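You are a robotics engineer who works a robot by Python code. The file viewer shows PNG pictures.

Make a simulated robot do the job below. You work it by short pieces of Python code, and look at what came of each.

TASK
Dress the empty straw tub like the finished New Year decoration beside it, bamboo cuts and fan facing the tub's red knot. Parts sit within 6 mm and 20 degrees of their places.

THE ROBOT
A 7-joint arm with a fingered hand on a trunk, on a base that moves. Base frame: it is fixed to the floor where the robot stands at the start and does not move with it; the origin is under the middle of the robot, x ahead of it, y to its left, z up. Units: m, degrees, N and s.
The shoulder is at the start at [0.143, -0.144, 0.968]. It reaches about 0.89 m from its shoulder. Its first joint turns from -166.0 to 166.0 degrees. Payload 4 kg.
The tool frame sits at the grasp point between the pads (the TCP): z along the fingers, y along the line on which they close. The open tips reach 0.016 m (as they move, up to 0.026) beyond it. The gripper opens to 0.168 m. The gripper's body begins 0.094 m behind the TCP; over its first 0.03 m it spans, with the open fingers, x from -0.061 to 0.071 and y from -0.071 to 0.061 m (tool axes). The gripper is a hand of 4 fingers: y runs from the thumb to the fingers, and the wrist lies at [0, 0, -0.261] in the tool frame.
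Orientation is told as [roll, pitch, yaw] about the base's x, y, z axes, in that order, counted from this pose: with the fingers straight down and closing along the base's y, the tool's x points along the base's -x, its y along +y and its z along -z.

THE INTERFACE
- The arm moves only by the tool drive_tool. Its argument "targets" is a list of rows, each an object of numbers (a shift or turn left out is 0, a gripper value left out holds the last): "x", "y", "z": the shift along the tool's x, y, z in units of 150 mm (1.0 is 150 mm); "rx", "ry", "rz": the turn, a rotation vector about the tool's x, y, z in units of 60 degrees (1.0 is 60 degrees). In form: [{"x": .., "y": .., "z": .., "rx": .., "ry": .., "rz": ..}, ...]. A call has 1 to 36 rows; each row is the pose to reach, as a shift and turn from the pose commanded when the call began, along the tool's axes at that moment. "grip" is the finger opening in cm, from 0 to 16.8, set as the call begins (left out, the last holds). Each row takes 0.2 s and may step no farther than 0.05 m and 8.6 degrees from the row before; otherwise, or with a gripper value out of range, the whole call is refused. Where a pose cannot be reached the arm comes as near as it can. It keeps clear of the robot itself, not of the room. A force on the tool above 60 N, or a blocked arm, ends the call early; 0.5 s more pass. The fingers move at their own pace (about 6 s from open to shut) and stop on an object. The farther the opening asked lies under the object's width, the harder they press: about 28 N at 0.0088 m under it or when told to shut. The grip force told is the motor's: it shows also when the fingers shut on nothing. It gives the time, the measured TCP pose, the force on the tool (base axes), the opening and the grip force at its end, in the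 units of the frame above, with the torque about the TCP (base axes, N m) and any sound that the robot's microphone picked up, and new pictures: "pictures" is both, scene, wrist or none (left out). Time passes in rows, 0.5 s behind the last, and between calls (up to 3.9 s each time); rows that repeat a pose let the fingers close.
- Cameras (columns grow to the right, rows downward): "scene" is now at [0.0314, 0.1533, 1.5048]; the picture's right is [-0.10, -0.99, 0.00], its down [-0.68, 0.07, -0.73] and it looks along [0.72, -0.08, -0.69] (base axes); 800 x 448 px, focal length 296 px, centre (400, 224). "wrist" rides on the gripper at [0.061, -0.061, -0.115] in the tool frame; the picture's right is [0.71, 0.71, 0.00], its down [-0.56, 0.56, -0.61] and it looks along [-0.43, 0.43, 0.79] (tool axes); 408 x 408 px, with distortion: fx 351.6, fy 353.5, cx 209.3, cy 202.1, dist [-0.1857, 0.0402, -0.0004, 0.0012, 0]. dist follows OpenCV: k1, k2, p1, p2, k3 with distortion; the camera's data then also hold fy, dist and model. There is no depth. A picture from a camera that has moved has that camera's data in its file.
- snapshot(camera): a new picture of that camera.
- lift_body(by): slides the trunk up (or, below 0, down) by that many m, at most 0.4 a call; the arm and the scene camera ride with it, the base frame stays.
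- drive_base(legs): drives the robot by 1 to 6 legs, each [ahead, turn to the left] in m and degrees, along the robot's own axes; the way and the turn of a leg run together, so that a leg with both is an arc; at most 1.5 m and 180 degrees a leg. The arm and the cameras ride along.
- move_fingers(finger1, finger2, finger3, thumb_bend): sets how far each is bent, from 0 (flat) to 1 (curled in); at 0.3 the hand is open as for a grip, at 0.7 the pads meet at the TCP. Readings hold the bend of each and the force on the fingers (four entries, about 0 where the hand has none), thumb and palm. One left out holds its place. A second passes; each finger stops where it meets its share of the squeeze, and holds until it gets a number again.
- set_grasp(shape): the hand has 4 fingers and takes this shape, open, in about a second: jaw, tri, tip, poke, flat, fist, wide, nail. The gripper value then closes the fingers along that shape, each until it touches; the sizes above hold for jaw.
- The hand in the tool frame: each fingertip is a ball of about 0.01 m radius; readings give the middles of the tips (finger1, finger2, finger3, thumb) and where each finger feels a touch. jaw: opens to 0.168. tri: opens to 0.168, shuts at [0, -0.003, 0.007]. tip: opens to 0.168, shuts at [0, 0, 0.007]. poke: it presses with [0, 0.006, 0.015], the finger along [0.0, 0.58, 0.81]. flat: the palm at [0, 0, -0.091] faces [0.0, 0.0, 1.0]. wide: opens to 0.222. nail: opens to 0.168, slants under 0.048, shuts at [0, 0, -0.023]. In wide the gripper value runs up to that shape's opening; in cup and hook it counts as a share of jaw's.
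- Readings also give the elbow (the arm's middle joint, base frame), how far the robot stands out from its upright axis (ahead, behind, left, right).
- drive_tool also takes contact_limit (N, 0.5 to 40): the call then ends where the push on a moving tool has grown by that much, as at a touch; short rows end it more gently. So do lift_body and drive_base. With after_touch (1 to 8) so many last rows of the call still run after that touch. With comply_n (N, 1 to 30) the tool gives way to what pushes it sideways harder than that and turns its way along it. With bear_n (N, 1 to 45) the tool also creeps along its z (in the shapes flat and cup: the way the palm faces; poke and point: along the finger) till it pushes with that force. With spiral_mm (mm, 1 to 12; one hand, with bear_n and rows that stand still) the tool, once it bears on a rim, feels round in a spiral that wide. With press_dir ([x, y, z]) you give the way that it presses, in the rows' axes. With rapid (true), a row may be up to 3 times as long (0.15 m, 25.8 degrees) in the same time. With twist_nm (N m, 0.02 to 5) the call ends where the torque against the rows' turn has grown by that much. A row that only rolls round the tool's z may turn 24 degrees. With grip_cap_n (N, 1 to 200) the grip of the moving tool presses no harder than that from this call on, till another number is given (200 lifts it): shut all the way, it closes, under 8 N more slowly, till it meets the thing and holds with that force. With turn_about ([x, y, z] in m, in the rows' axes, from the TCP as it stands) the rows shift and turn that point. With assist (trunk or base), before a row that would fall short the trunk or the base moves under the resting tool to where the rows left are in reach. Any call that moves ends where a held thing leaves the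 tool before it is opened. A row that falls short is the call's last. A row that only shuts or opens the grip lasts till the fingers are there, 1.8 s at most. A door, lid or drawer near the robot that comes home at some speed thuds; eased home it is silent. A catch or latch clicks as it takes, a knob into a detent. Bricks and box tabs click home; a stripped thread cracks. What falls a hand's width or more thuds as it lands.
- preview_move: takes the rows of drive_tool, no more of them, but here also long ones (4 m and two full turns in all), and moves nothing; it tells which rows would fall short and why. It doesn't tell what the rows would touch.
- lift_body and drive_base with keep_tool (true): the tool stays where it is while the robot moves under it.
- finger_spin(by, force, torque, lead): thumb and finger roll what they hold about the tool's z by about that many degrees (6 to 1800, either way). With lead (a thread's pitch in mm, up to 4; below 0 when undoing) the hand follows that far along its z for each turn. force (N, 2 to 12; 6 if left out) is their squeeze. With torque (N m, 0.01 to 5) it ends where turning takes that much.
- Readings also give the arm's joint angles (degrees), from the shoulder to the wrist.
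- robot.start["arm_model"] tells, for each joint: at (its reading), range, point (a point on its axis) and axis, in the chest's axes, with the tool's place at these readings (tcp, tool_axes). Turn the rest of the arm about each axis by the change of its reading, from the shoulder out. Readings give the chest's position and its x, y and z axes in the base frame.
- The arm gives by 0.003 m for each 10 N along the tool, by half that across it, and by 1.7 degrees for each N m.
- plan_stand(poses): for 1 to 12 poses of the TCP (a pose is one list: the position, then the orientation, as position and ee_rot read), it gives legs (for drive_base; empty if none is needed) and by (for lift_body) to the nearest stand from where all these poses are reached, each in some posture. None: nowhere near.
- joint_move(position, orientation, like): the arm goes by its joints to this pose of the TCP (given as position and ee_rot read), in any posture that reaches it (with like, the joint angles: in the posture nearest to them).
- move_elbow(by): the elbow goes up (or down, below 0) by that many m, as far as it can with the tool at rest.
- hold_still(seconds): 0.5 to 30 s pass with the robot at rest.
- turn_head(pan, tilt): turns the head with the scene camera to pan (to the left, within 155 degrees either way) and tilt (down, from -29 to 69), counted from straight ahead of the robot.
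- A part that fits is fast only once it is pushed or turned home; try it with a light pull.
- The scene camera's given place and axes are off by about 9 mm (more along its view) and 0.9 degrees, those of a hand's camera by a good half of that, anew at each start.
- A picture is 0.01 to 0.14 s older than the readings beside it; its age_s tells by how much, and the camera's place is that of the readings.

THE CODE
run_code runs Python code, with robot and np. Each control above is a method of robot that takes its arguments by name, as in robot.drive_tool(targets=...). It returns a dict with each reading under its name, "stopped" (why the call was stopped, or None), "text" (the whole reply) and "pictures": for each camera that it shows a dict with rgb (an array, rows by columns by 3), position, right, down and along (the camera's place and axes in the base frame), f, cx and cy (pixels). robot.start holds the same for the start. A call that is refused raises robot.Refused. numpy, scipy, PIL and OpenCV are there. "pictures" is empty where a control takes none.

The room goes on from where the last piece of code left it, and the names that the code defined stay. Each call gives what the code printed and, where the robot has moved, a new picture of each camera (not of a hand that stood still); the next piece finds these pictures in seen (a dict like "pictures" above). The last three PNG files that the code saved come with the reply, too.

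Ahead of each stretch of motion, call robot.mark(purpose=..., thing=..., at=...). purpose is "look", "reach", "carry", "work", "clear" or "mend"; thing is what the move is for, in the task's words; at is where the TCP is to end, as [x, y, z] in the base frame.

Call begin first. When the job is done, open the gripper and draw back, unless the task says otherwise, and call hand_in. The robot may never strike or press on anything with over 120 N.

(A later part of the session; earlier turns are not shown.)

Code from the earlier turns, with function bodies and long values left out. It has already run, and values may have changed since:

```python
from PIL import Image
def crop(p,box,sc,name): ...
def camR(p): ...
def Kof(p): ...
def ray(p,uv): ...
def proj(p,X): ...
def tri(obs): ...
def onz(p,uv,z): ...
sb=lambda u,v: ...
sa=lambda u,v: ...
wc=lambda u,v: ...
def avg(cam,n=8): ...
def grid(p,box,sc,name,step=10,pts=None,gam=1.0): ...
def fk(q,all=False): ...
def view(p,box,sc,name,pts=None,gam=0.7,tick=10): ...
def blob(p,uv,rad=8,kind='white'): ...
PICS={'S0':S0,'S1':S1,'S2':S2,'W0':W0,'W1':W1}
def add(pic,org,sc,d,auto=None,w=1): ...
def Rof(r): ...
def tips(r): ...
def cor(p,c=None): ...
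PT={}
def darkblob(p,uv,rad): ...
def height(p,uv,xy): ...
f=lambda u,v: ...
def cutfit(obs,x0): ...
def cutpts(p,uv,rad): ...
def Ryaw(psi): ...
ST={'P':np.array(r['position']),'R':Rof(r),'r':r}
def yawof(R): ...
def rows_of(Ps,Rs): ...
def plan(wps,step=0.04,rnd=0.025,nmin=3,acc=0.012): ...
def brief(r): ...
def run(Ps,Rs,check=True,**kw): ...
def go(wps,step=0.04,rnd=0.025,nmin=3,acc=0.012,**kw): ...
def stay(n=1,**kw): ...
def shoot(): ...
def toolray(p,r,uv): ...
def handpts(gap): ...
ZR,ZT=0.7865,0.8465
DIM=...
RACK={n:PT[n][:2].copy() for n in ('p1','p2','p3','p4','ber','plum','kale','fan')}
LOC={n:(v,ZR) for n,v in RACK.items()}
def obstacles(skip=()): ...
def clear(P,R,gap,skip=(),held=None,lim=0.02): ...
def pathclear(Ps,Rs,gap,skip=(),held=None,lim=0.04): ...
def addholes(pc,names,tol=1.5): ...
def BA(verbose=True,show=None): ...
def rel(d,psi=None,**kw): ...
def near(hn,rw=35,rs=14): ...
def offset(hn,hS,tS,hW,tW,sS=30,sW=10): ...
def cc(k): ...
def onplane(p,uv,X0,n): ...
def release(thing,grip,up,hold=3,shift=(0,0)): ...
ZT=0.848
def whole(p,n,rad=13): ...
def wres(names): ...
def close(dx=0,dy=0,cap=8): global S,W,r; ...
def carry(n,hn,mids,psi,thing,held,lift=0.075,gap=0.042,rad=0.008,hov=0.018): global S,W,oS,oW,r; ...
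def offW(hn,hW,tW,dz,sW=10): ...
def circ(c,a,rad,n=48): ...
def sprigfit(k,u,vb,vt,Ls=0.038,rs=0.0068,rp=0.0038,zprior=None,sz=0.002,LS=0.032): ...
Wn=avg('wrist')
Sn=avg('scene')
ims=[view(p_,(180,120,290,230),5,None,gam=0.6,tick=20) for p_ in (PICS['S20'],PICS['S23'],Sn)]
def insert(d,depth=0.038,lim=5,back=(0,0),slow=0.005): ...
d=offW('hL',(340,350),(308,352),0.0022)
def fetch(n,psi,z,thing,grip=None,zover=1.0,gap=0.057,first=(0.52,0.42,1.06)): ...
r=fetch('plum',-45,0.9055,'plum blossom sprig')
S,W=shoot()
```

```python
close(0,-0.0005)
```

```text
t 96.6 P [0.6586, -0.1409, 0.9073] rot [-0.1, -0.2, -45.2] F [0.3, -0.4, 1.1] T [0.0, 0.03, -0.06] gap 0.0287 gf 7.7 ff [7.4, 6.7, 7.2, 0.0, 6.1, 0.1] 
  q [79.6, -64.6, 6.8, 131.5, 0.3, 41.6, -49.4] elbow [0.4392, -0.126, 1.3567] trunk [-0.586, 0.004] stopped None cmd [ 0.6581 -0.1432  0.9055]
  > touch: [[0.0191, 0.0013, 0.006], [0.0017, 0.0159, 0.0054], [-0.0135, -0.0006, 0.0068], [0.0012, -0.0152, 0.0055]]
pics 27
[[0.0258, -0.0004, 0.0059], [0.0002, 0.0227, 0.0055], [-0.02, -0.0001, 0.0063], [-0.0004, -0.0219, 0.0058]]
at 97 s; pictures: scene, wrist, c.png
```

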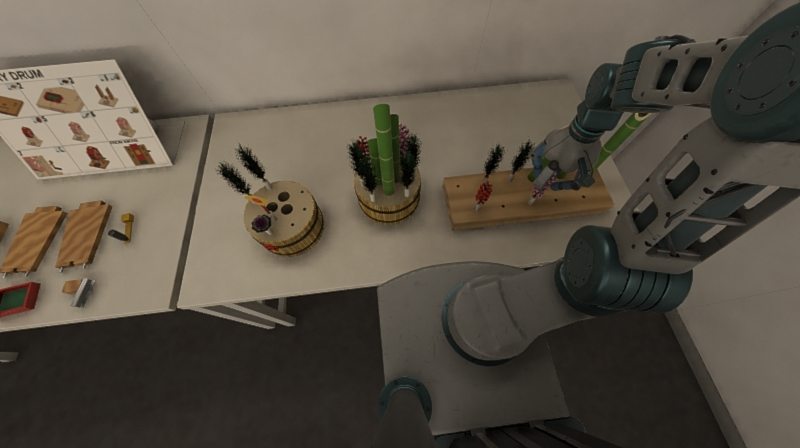

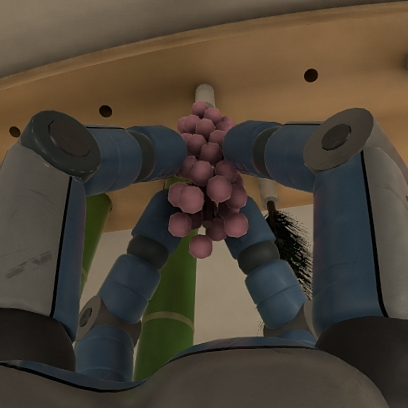

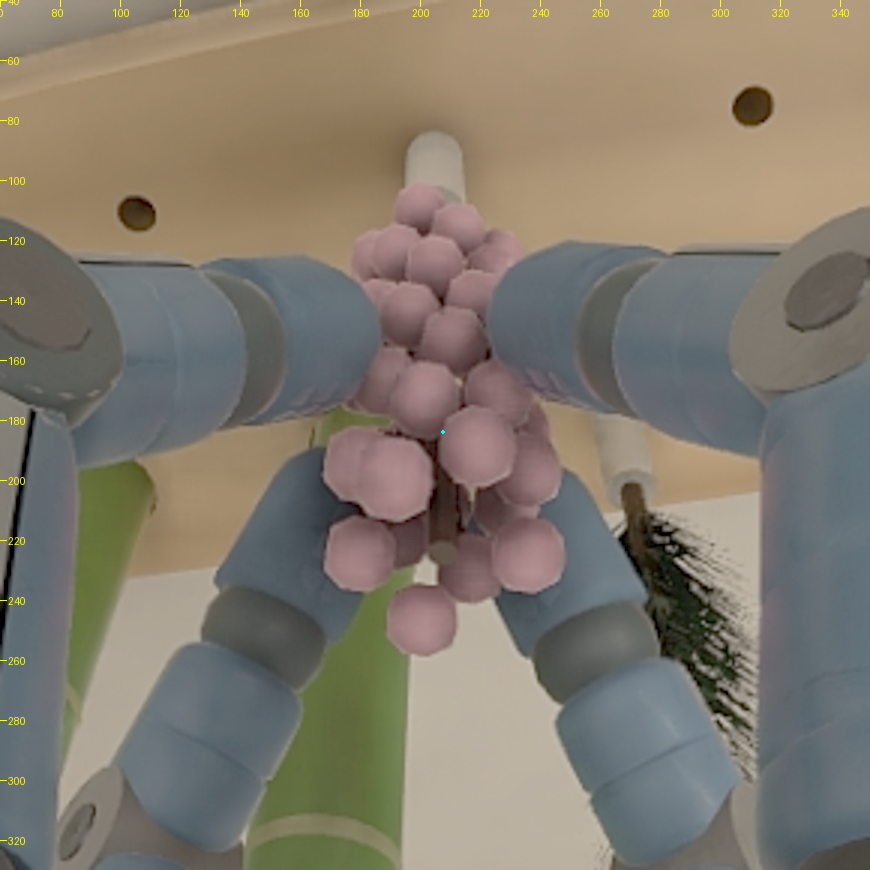

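```python
DIM['plum']=(0.152,0.0165);DIM['ber']=(0.13,0.017)
carry('plum','hPlum',[(0.56,-0.06,1.07),(0.505,0.2,1.10),(0.495,0.45,1.11),(0.495,0.57,1.11)],-30,'plum blossom sprig',0.157,gap=0.03,hov=0.009)
```

```text
30 {'p3': 0.0055, 'short': 0.0196, 'fan': 0.0081, 'p1': 0.0091, 'kale': 0.0247} {'p3': 0.0055, 'short': 0.0196, 'p1': 0.0091, 'fan': 0.0002}
t 103.3 P [0.5333, 0.574, 1.0135] rot [-0.2, -0.2, -30.2] F [0.2, -0.5, -0.7] T [0.01, 0.02, 0.04] gap 0.0281 gf 6.0 ff [5.9, 5.0, 3.6, 0.0, 4.4, 0.0] 
  q [0.6, -72.1, 51.6, 38.1, -12.0, 90.7, 34.5] elbow [0.5067, 0.2876, 1.2361] trunk [-0.586, 0.004] stopped None cmd [0.5328 0.5721 1.014 ]
  > touch: [[0.0187, 0.0006, 0.0062], [0.0011, 0.016, 0.0063], [-0.0124, -0.0012, 0.0074], [0.0003, -0.0154, 0.0071]]
pics 28
origins S [238 201] x30  W [170  37] x10
at 103 s; pictures: scene, wrist, b.png, a.png
```

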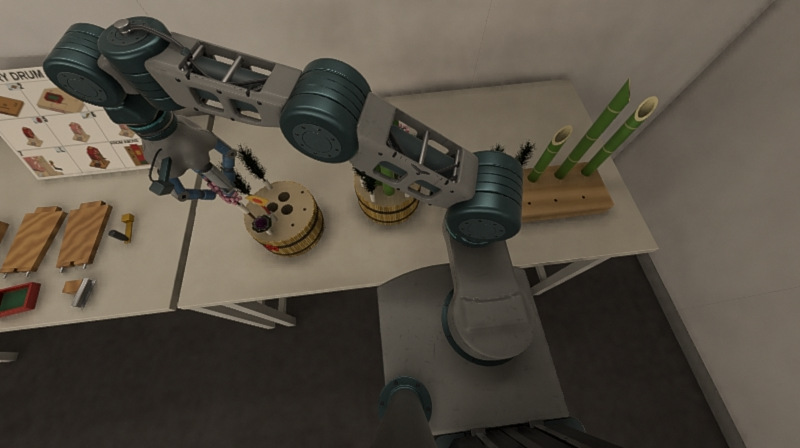

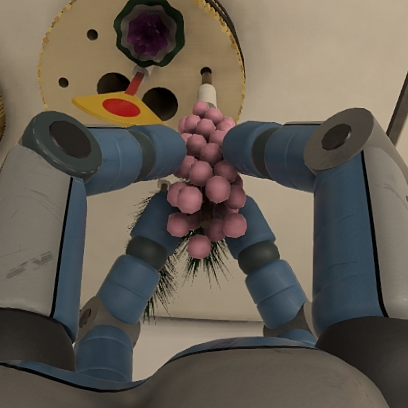

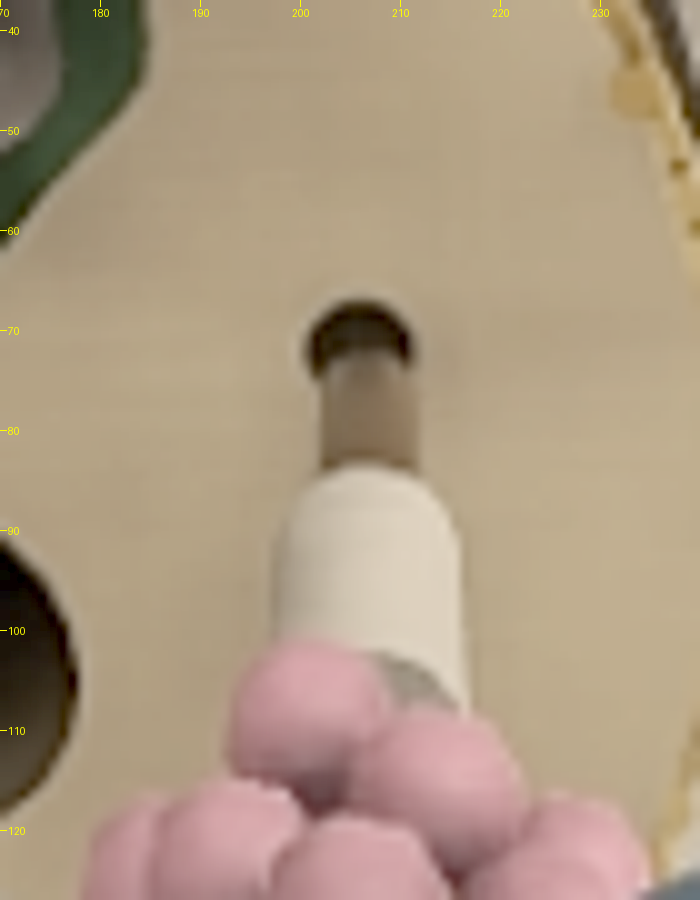

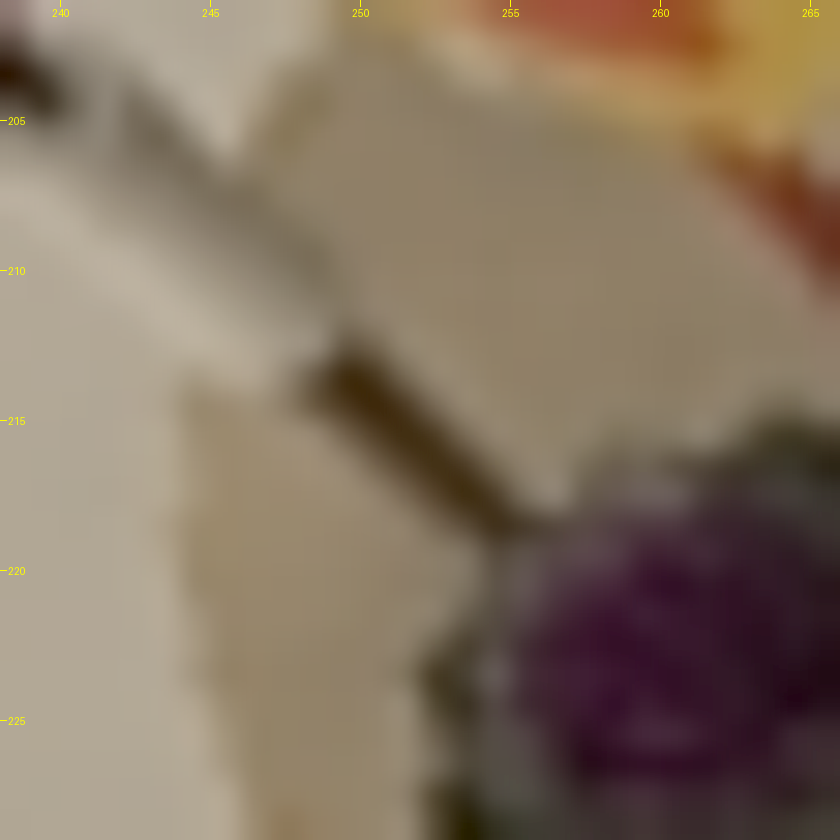

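```python
d=offW('hPlum',(360,351),(369,391),0.0075)
r=insert(d,depth=0.038)
S,W=shoot();oS,oW=near('hPlum')
```

```text
tip-hole [0.0008 0.0011 0.0075] hole by wrist - PT [-0.0005 -0.0001 -0.0001]
t 105.3 P [0.532, 0.5721, 1.0066] rot [-0.2, -0.1, -30.2] F [0.4, 1.0, 0.0] T [0.02, -0.02, -0.01] gap 0.03 gf 7.7 ff [8.2, 6.9, 5.9, 0.0, 6.1, 0.1] 
  q [2.6, -74.2, 53.4, 36.2, -12.5, 90.7, 35.1] elbow [0.5085, 0.2859, 1.2296] trunk [-0.587, 0.003] stopped stopped in row 7: the force on the tool changed by as much as was asked; the commanded pose now lies on the row's line, as far along as the tool got cmd [0.532  0.5721 1.0066]
  > touch: [[0.0196, 0.0019, 0.0056], [0.0009, 0.0161, 0.0055], [-0.0137, -0.001, 0.0057], [0.0013, -0.0151, 0.0055]]
  > stopped in row 7: the force on the tool changed by as much as was asked; the commanded pose now lies on the row's line, as far along as the tool got
pics 29
origins S [238 201] x30  W [173  42] x10
at 105 s; pictures: scene, wrist, b.png, a.png
```

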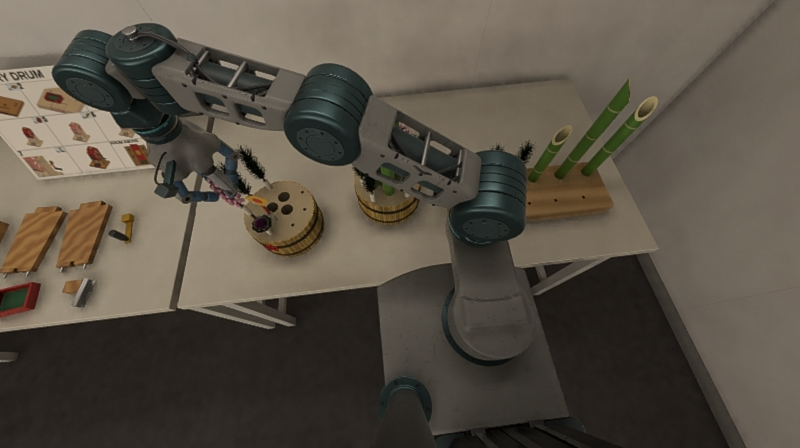

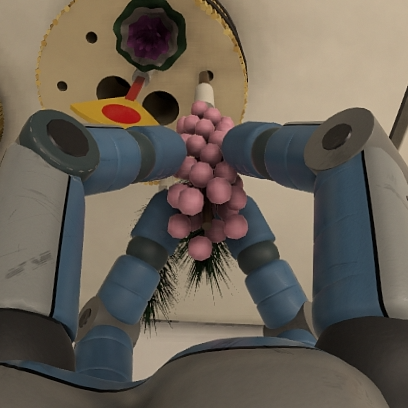

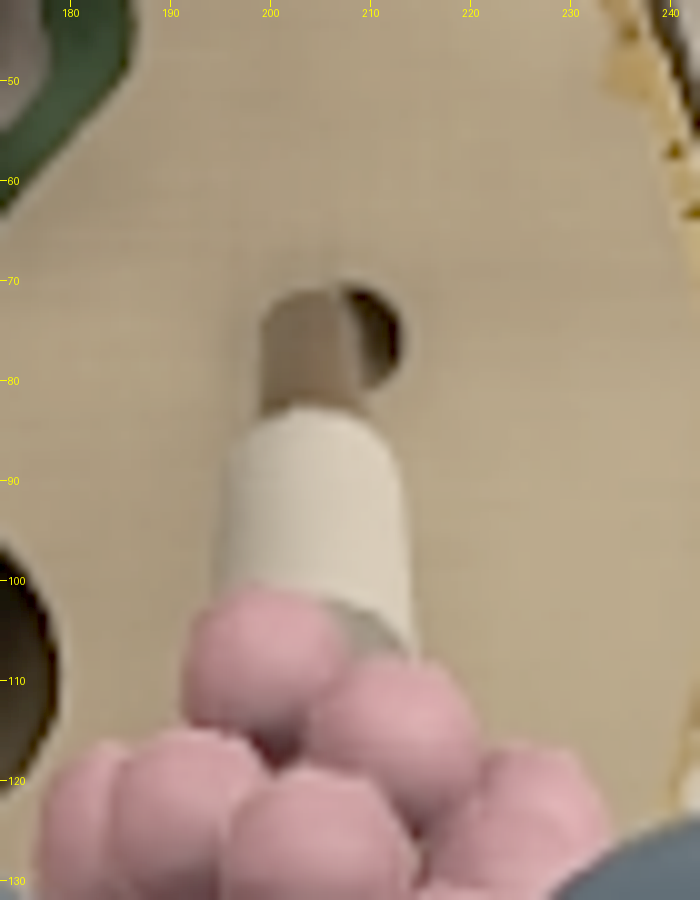

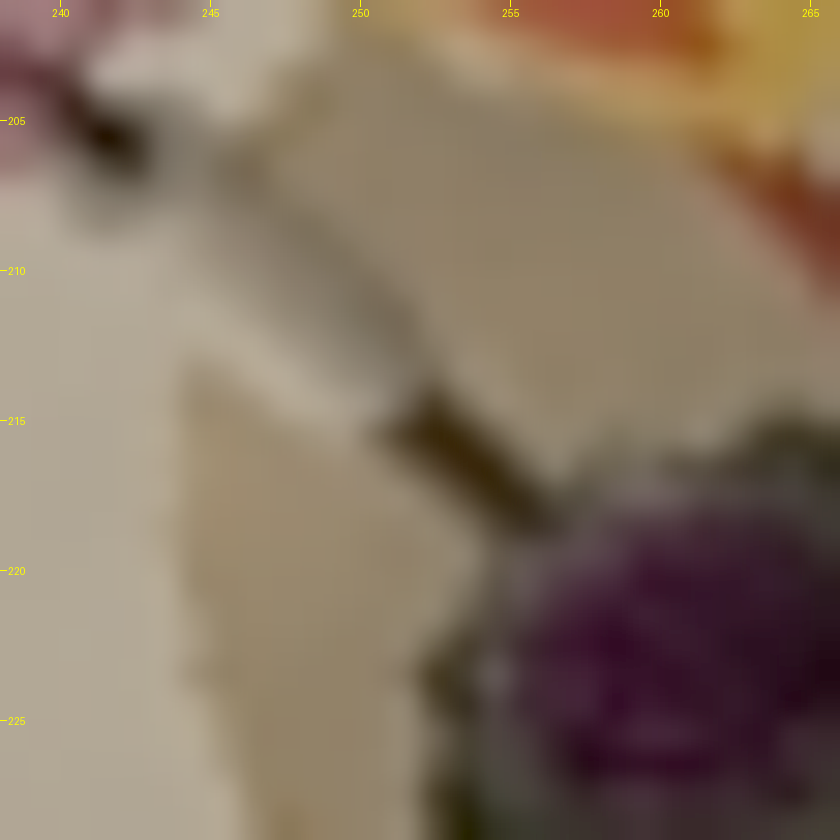

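```python
ST['P']=np.array([0.532,0.571,1.0066]);ST['R']=Ryaw(-30)
d=offW('hPlum',(350,335),(308,334),0.0005)
robot.mark(purpose='mend',thing='plum blossom sprig',at=[0.531,0.574,0.968])
P0=ST['P'].copy()
r=go([(*(P0+[-d[0]*.2,-d[1]*.2,0.001]),-30),(*(P0+[-d[0],-d[1],0.001]),-30)],step=0.004,acc=0.004,rnd=0.002)
S,W=shoot();oS,oW=near('hPlum')
```

```text
tip-hole [ 0.0007 -0.0033  0.0005] hole by wrist - PT [-0.0015 -0.0006 -0.0001]
t 106.4 P [0.5327, 0.5748, 1.0084] rot [-0.2, -0.2, -30.2] F [-0.3, 0.7, -0.1] T [0.0, -0.01, 0.01] gap 0.0286 gf 6.1 ff [5.7, 4.7, 3.6, 0.0, 4.2, 0.0] 
  q [1.4, -73.0, 53.2, 36.5, -12.2, 90.7, 34.8] elbow [0.5101, 0.2922, 1.2327] trunk [-0.587, 0.003] stopped None cmd [0.5313 0.5743 1.0076]
  > touch: [[0.02, 0.0005, 0.0056], [0.0017, 0.0163, 0.006], [-0.0132, -0.0002, 0.0076], [0.0008, -0.0157, 0.0054]]
pics 30
origins S [238 201] x30  W [169  41] x10
at 106 s; pictures: scene, wrist, b.png, a.png
```

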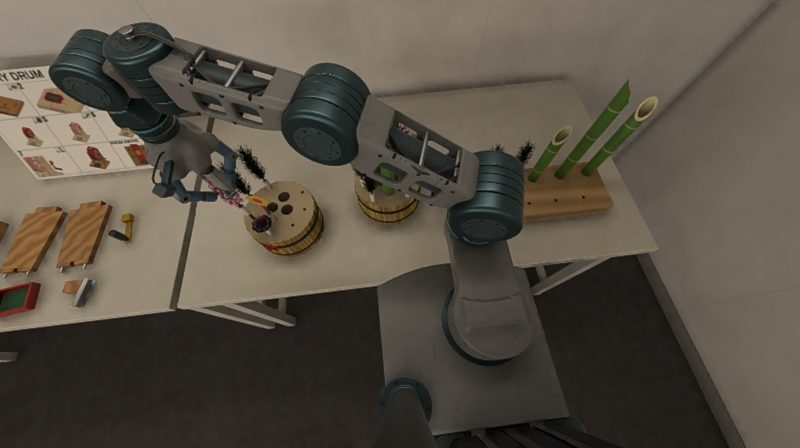

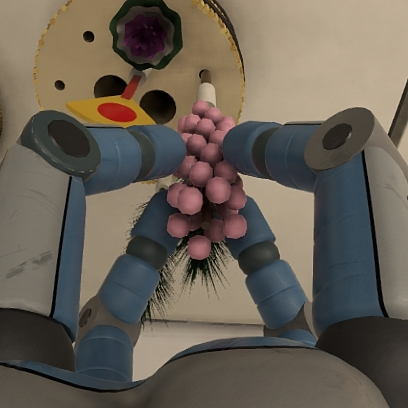

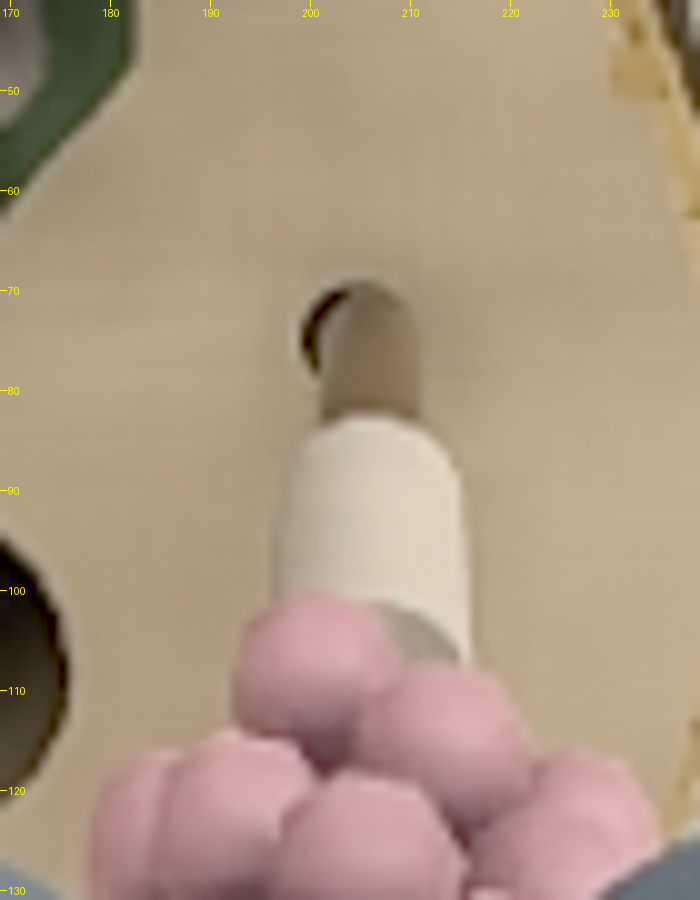

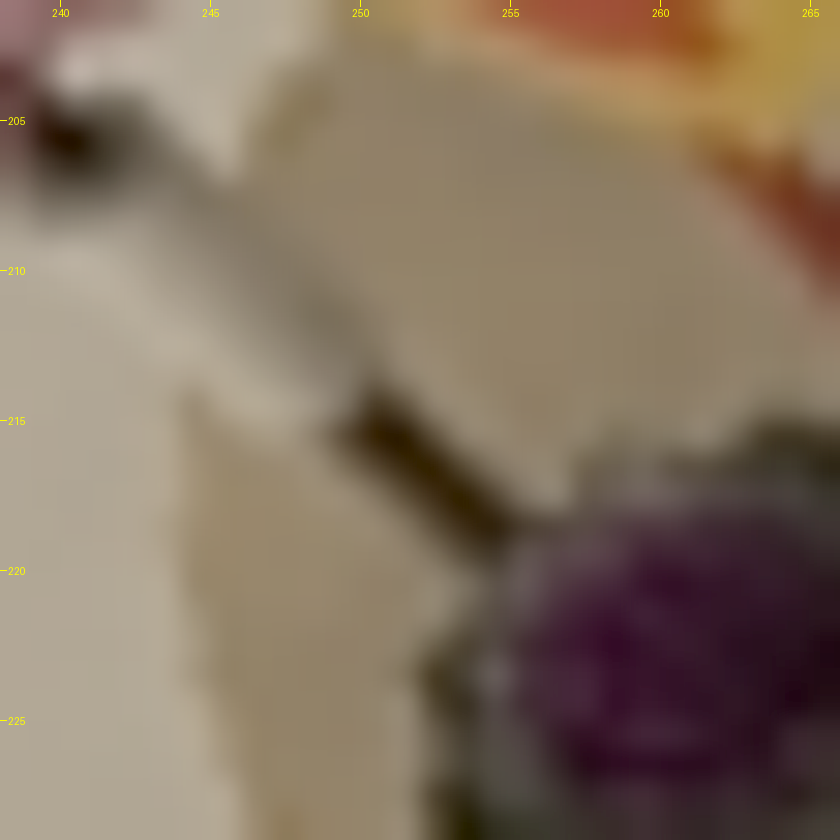

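```python
d=offW('hPlum',(356,335),(365,334),0.0015)
robot.mark(purpose='carry',thing='plum blossom sprig',at=[0.532,0.573,0.968])
def creep(d,depth,lim=5,back=(0,0),fine=0.001):
    P0=ST['P'].copy();R=ST['R'];o=np.array([-d[0],-d[1],0]);h=d[2];Ps=[P0+o+[0,0,-max(h-0.004,0)*.6]];z=max(h-0.004,0)
    if z>0: Ps.append(P0+o+[0,0,-z])
    while z<h+depth-1e-6:
        z=min(h+depth,z+(fine if z<h+0.003 else 0.005 if z<h+depth-0.007 else 0.0025))
        Ps.append(P0+o+[0,0,-z]+np.array([*back,0])*np.clip((z-h-0.006)/0.015,0,1))
    return run(np.array(Ps),[R]*len(Ps),contact_limit=lim)
r=creep(d,0.038)
S,W=shoot();oS,oW=near('hPlum')
```

```text
tip-hole [-0.0007  0.0006  0.0015] hole by wrist - PT [-0.0017 -0.0008 -0.0001]
t 109.8 P [0.533, 0.5744, 0.9685] rot [-0.2, -0.2, -30.2] F [0.2, 0.7, -0.6] T [-0.03, 0.01, -0.02] gap 0.0286 gf 5.5 ff [5.8, 4.7, 3.9, 0.0, 4.4, 0.0] 
  q [7.6, -79.3, 62.5, 27.3, -14.1, 90.6, 36.7] elbow [0.5118, 0.2913, 1.1928] trunk [-0.587, 0.003] stopped None cmd [0.5321 0.5737 0.9681]
  > touch: [[0.0185, 0.0017, 0.0058], [0.0006, 0.0161, 0.0059], [-0.0133, -0.0009, 0.0066], [0.0012, -0.0149, 0.0056]]
pics 31
origins S [238 201] x30  W [170  56] x10
at 110 s; pictures: scene, wrist, b.png, a.png
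```

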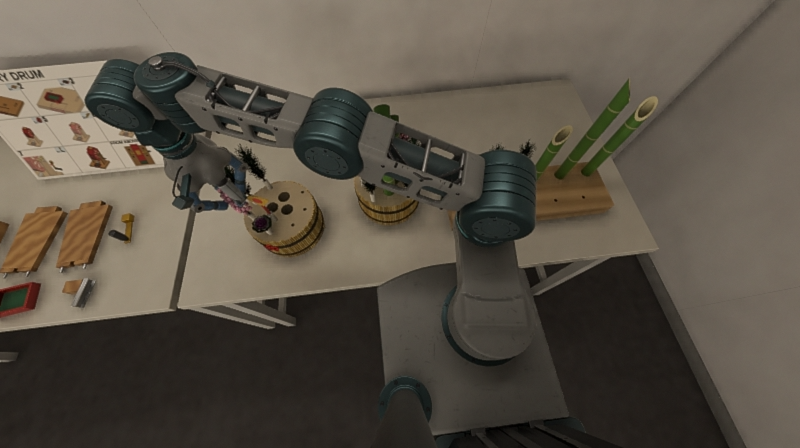

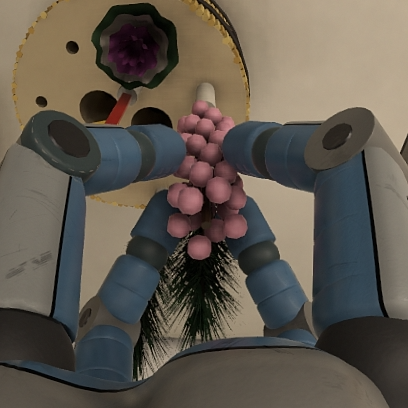

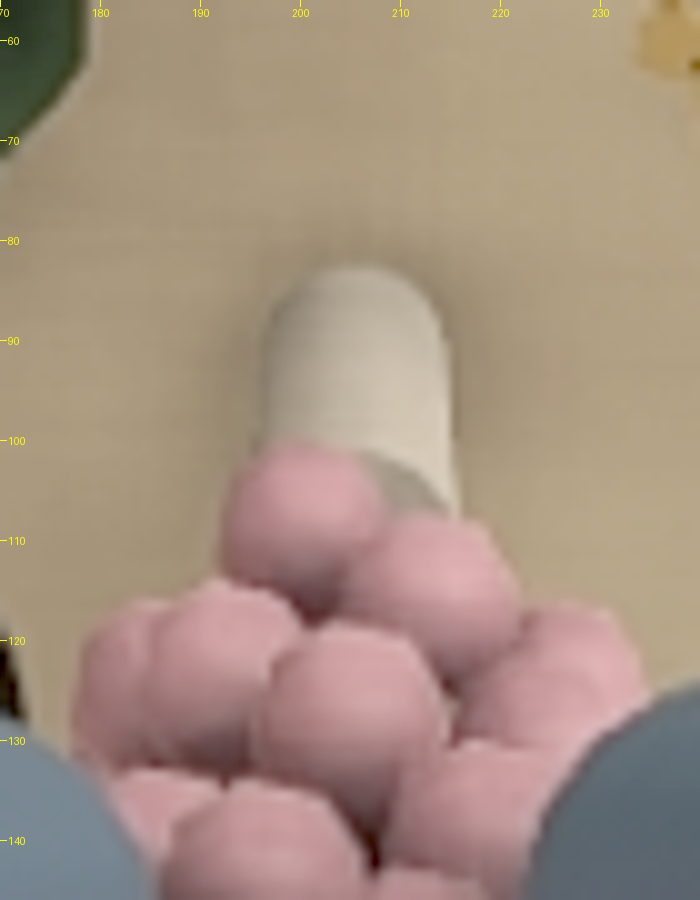

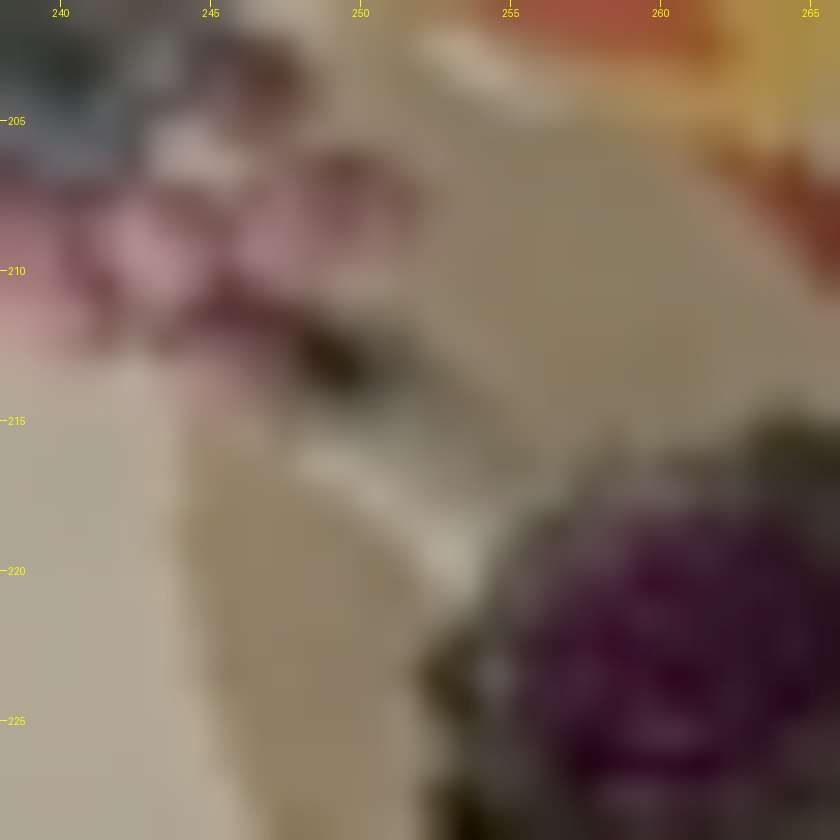

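```python
def armclear(r):
    P,R,pts=fk(r['joint angles'],True);C=np.array(r['chest axes']).T;pts=[C@p+r['chest position'] for p in pts]
    X=np.concatenate([np.linspace(pts[i],pts[i+1],12) for i in (1,2,3,4)])
    return {n:round(float((np.linalg.norm(X[:,None]-O[None,:,:3],axis=2)-O[None,:,3]).min()),3) for n,O in obstacles().items() if n in('model','tall')}
print(armclear(r))
r=release('plum blossom sprig',4.8,0.08)
LOC['plum']=(PT['hPlum'][:2],ZT)
q=RACK['ber']
Ps,Rs=plan([(0.51,0.42,1.055,-34),(0.505,0.19,1.04,-45),(0.575,0.03,1.0,-57),(*q,0.975,-60),(*q,0.95,-60)],rnd=0.035,acc=0.008)
print(len(Ps),pathclear(Ps,Rs,0.048))
robot.mark(purpose='reach',thing='red berry sprig',at=[*q,0.8885])
r=run(Ps,Rs);print(armclear(r))
S,W=shoot();view(W,(0,0,408,408),3,'c.png',tick=20,pts=proj(cor(W),[tips(r).mean(0),(*q,ZR),(*q,ZR+0.1),(*q,ZR+0.12)]),gam=0.6)
view(S,(205,135,335,265),7,'a.png')
```

```text
{'tall': 0.383, 'model': 0.117}
t 112.7 P [0.5332, 0.5743, 1.0501] rot [-0.2, -0.1, -30.2] F [0.0, -0.5, 0.0] T [0.03, 0.0, 0.03] gap 0.0486 gf 0.1 ff [0.0, 0.0, 0.1, 0.0, 0.1, 0.1] 
  q [-8.2, -62.9, 42.9, 46.3, -7.5, 91.1, 29.6] elbow [0.502, 0.292, 1.2726] trunk [-0.587, 0.003] stopped None cmd [0.5321 0.5737 1.0481]
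22 {'p1': 0.0325, 'plum': 0.0332, 'ber': 0.0277, 'p2': 0.039}
t 117.9 P [0.6311, 0.0046, 0.9499] rot [0.0, 0.0, -60.0] F [0.2, 0.5, -0.5] T [-0.03, -0.01, -0.01] gap 0.0486 gf 0.0 ff [0.0, 0.1, 0.0, 0.0, 0.1, 0.0] 
  q [68.2, -83.2, -5.9, 135.8, 0.0, 50.1, -4.3] elbow [0.412, -0.1032, 1.3695] trunk [-0.587, 0.003] stopped None cmd [0.6295 0.0051 0.95  ]
{'tall': 0.288, 'model': 0.233}
pics 32
at 118 s; pictures: scene, wrist, c.png, a.png
```

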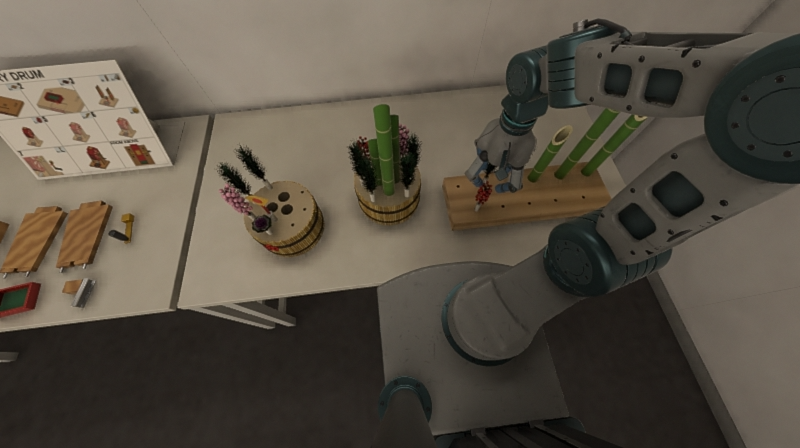

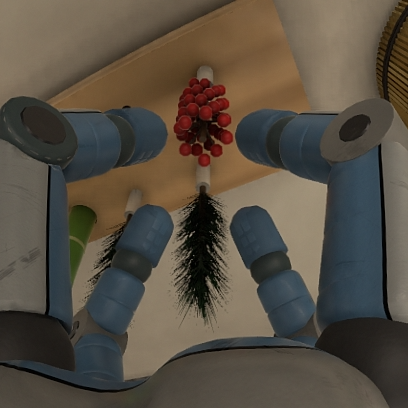

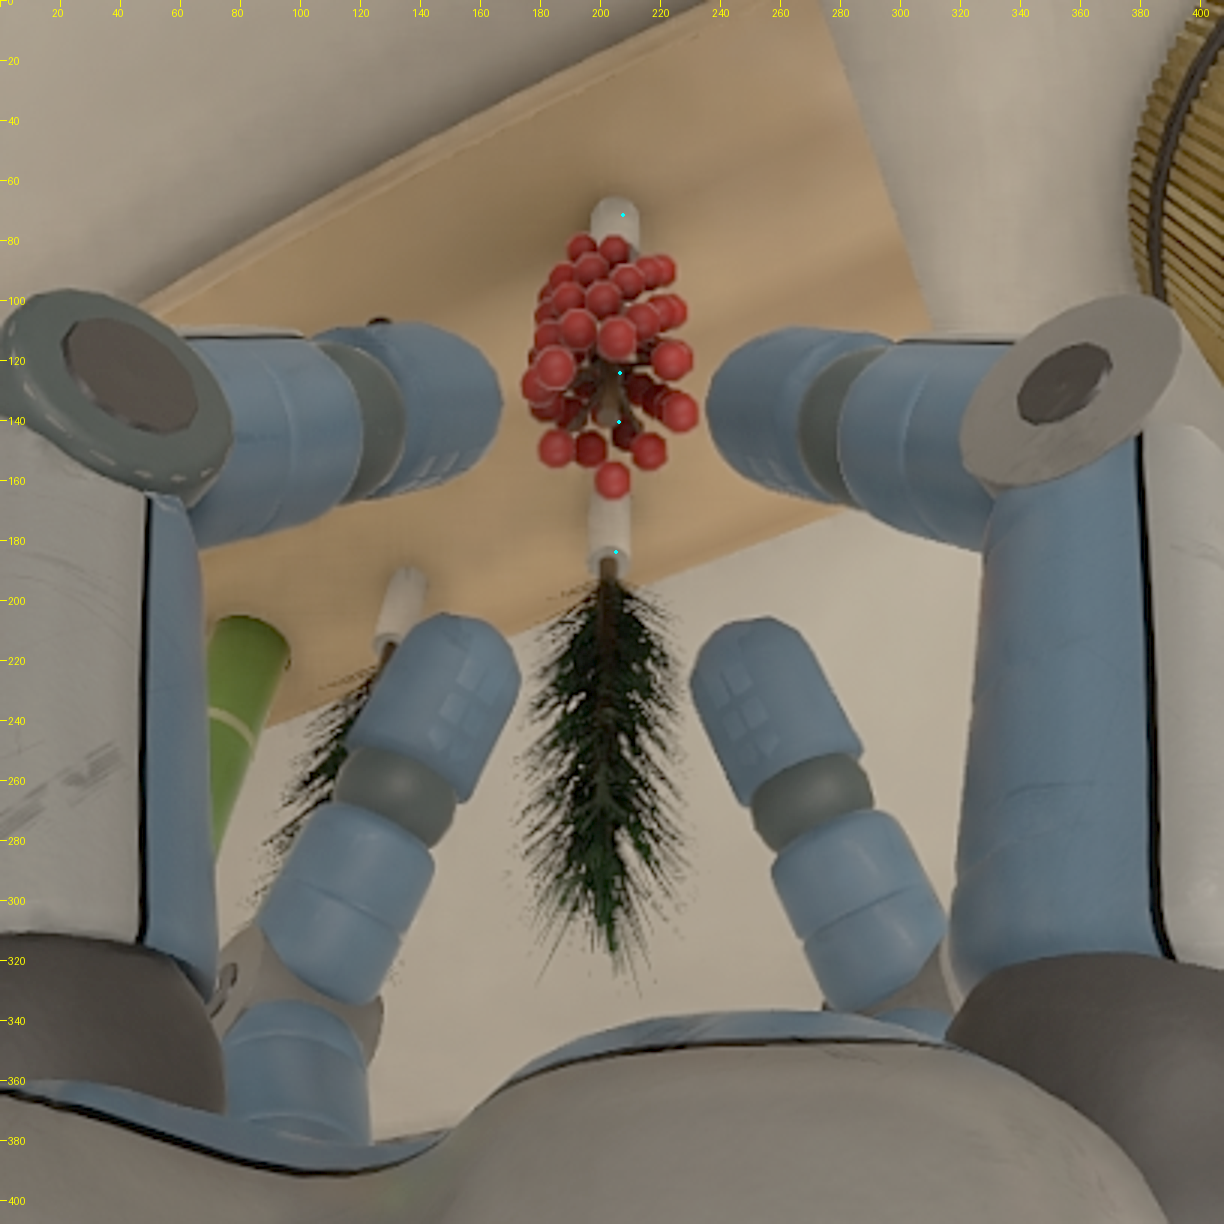

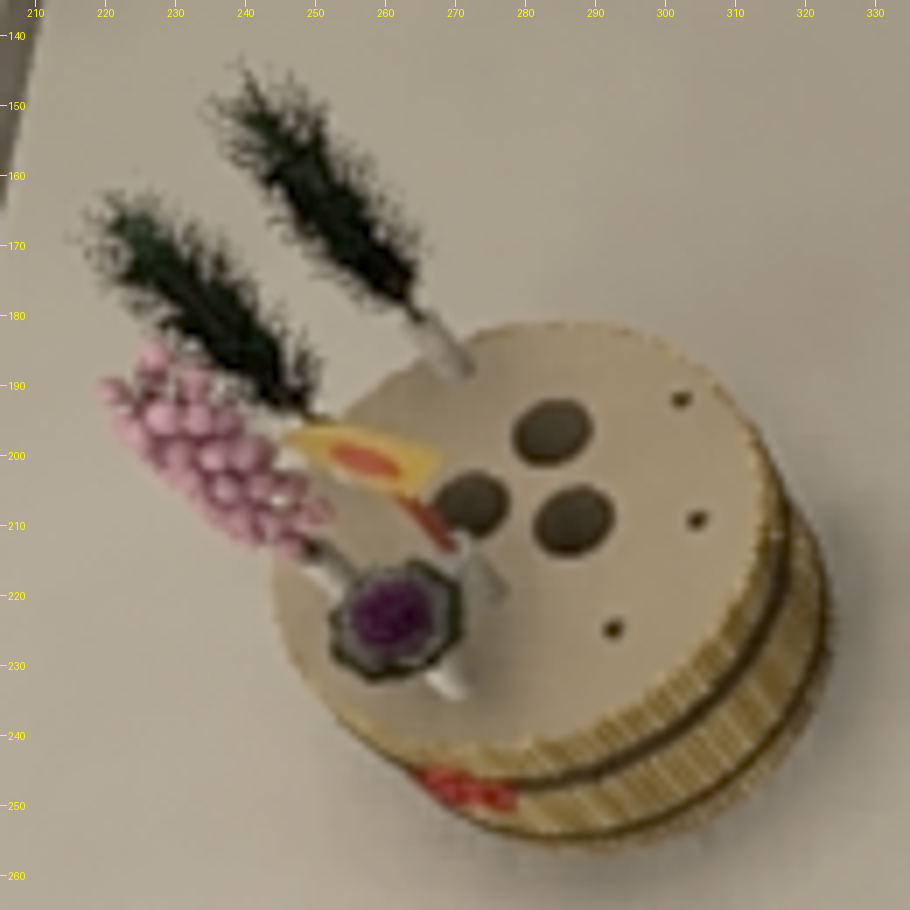

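```python
r=go([(0.6295,0.004,0.8835,-60)],step=0.02,acc=0.008)
close(0,0,cap=10)
```

```text
t 119.5 P [0.6296, 0.0042, 0.887] rot [0.0, 0.0, -60.0] F [-0.6, 0.1, 0.3] T [0.04, -0.05, -0.01] gap 0.0483 gf 0.0 ff [0.0, 0.0, 0.0, 0.0, 0.0, 0.0] 
  q [72.7, -87.9, 7.0, 137.3, 0.0, 35.7, -4.2] elbow [0.4548, -0.081, 1.3581] trunk [-0.587, 0.003] stopped None cmd [0.6295 0.004  0.8835]
t 121.1 P [0.6297, 0.0043, 0.8871] rot [0.0, 0.0, -60.0] F [0.1, -0.2, 0.6] T [-0.03, 0.03, -0.04] gap 0.0274 gf 9.7 ff [8.6, 8.8, 8.9, 0.1, 9.0, 0.0] 
  q [72.7, -87.9, 7.0, 137.3, 0.0, 35.7, -4.2] elbow [0.4548, -0.081, 1.3581] trunk [-0.587, 0.003] stopped None cmd [0.6295 0.004  0.8835]
  > mean force: [0.07, -0.05, 0.23]
  > touch: [[0.0171, -0.0002, 0.0059], [0.0002, 0.0155, 0.0063], [-0.0145, 0.0002, 0.0058], [0.0004, -0.0151, 0.0051]]
pics 33
[[0.0229, -0.0001, 0.006], [-0.0003, 0.0233, 0.0058], [-0.0206, -0.0003, 0.0063], [-0.0003, -0.0228, 0.0053]]
at 121 s; pictures: scene, wrist, c.png
```

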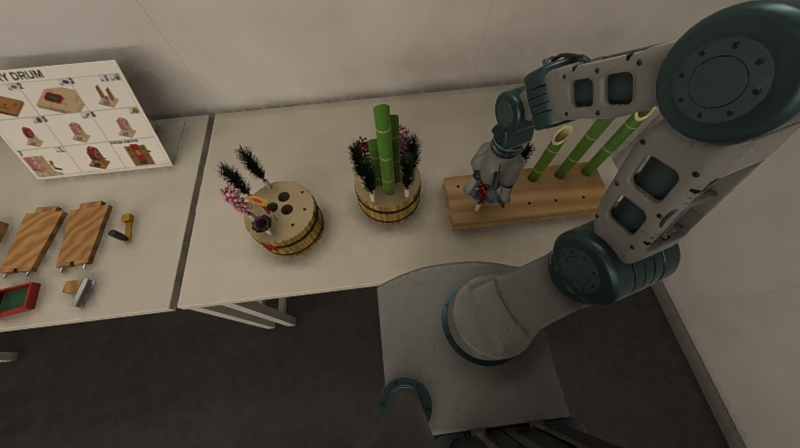

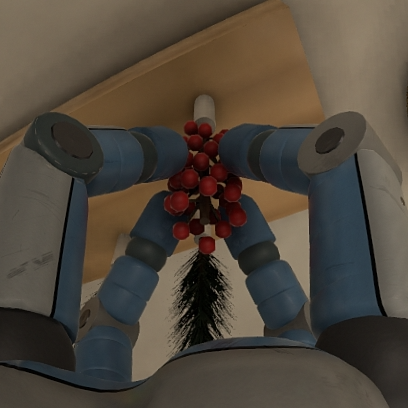

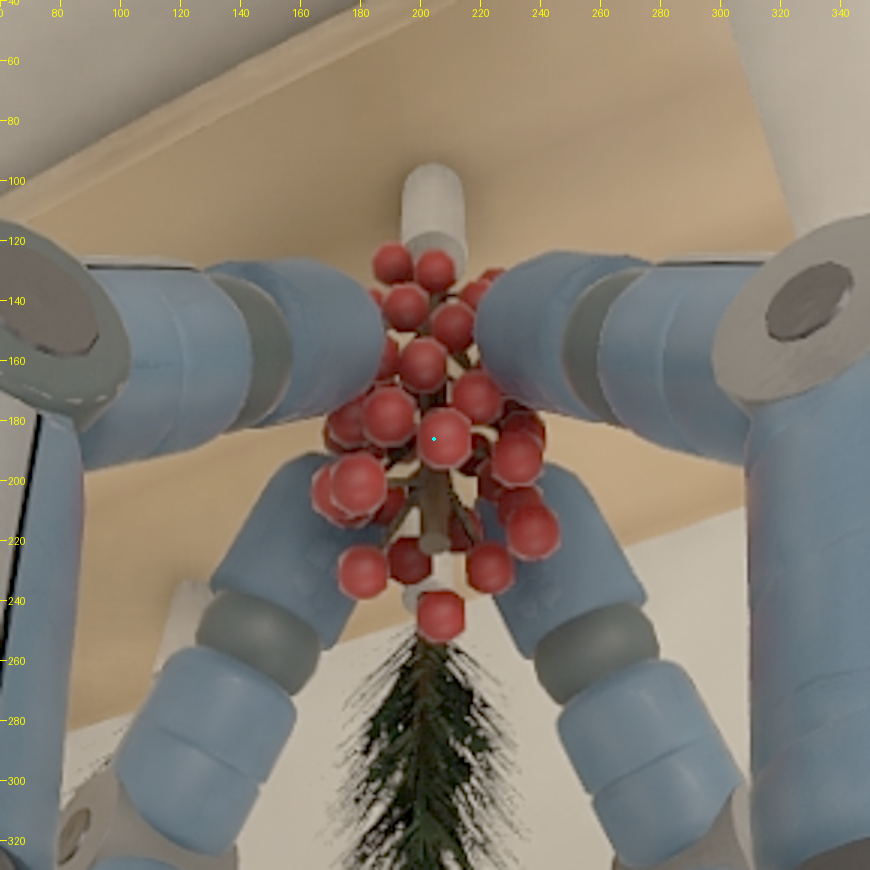

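```python
DIM['ber']=(0.13,0.016)
carry('ber','hBer',[(0.56,0.07,1.02),(0.505,0.2,1.05),(0.515,0.4,1.05)],-67,'red berry sprig',0.136,gap=0.03,hov=0.011)
print(armclear(r))
```

```text
22 {'p2': 0.0253, 'fan': 0.0081, 'kale': 0.025} {'p2': 0.0253, 'fan': 0.0011}
t 126.0 P [0.5252, 0.4764, 0.9971] rot [-0.2, -0.1, -67.0] F [0.0, -0.8, -0.1] T [0.03, 0.01, -0.01] gap 0.0273 gf 9.5 ff [9.7, 9.0, 9.3, 0.0, 9.2, 0.0] 
  q [17.1, -90.5, 34.1, 71.6, -0.5, 74.4, 61.5] elbow [0.4986, 0.1936, 1.3031] trunk [-0.587, 0.003] stopped None cmd [0.525  0.4761 0.995 ]
  > touch: [[0.0166, 0.0006, 0.0055], [0.0003, 0.0156, 0.0054], [-0.0145, 0.0005, 0.0057], [0.0003, -0.015, 0.0057]]
pics 34
origins S [274 207] x30  W [171  43] x10
{'tall': 0.365, 'model': 0.181}
at 126 s; pictures: scene, wrist, b.png, a.png
```

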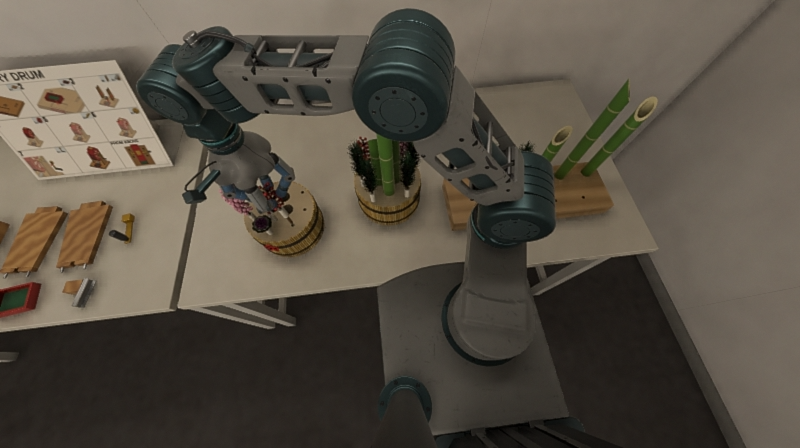

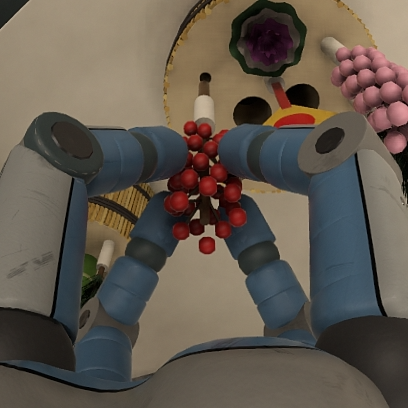

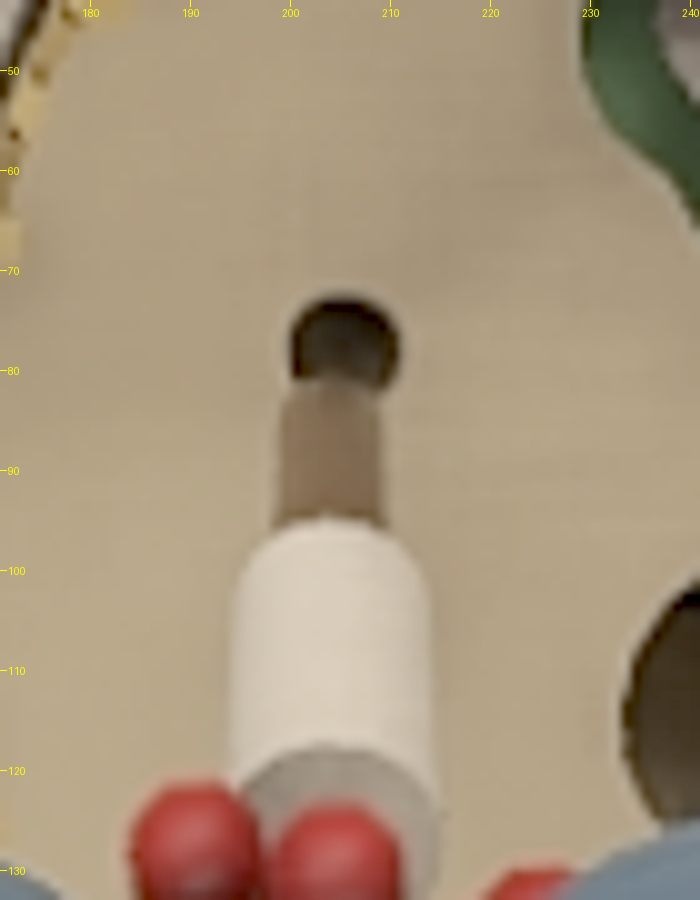

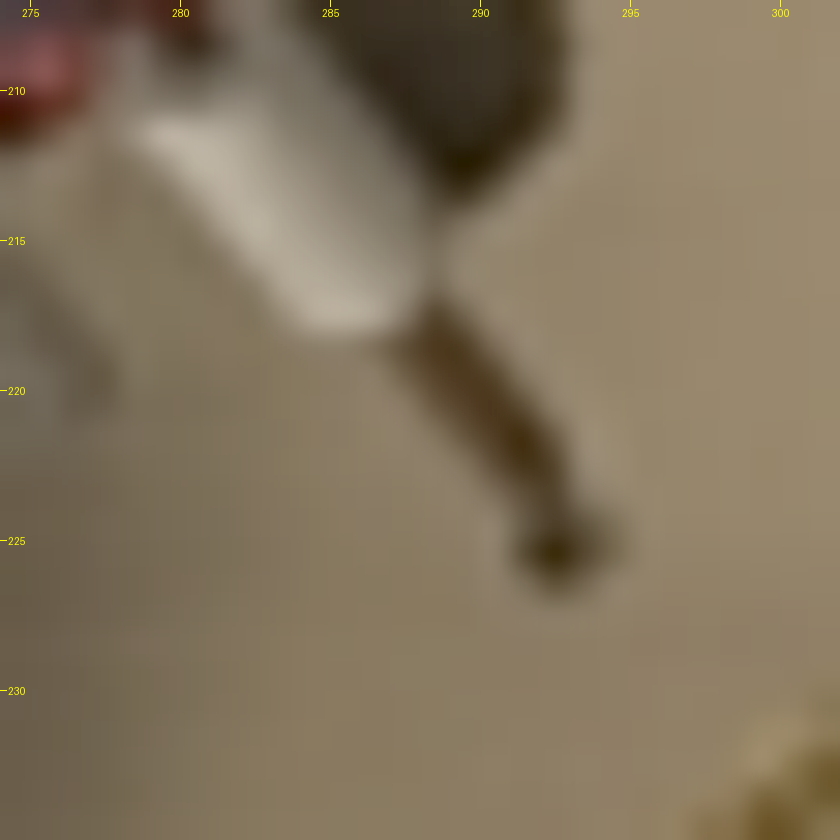

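```python
d1=offset('hBer',(563,549),(527,463),(345,348),(331,425))
d2=offW('hBer',(345,348),(331,425),0.011)
assert np.linalg.norm((d1-d2)[:2])<0.0012
d=(d1+d2)/2
r=creep(d,0.038,back=d[:2]*0.4,fine=0.0015)
S,W=shoot();oS,oW=near('hBer')
```

```text
tip-hole [ 0.0013 -0.0015  0.0136] [0.0002, 0.0002] tip-tcp [ 0.0013 -0.0015 -0.133 ] hole by wrist - PT [-0.0006 -0.0005 -0.0003]
tip-hole [ 0.0019 -0.0018  0.011 ] hole by wrist - PT [-0.0006 -0.0005 -0.0003]
t 129.6 P [0.5244, 0.4767, 0.9468] rot [-0.2, 0.0, -67.0] F [-0.5, -0.5, 4.7] T [0.0, 0.03, -0.01] gap 0.0271 gf 10.2 ff [10.4, 9.2, 9.6, 0.1, 8.7, 0.1] 
  q [18.5, -92.0, 38.1, 75.3, -0.4, 66.7, 61.5] elbow [0.4988, 0.2015, 1.288] trunk [-0.587, 0.003] stopped None cmd [0.524  0.4771 0.9447]
  > touch: [[0.0162, 0.0005, 0.0055], [0.0001, 0.0166, 0.0058], [-0.0153, -0.0007, 0.0062], [0.0002, -0.0153, 0.0075]]
pics 35
origins S [274 207] x30  W [169  71] x10
at 130 s; pictures: scene, wrist, b.png, a.png
```

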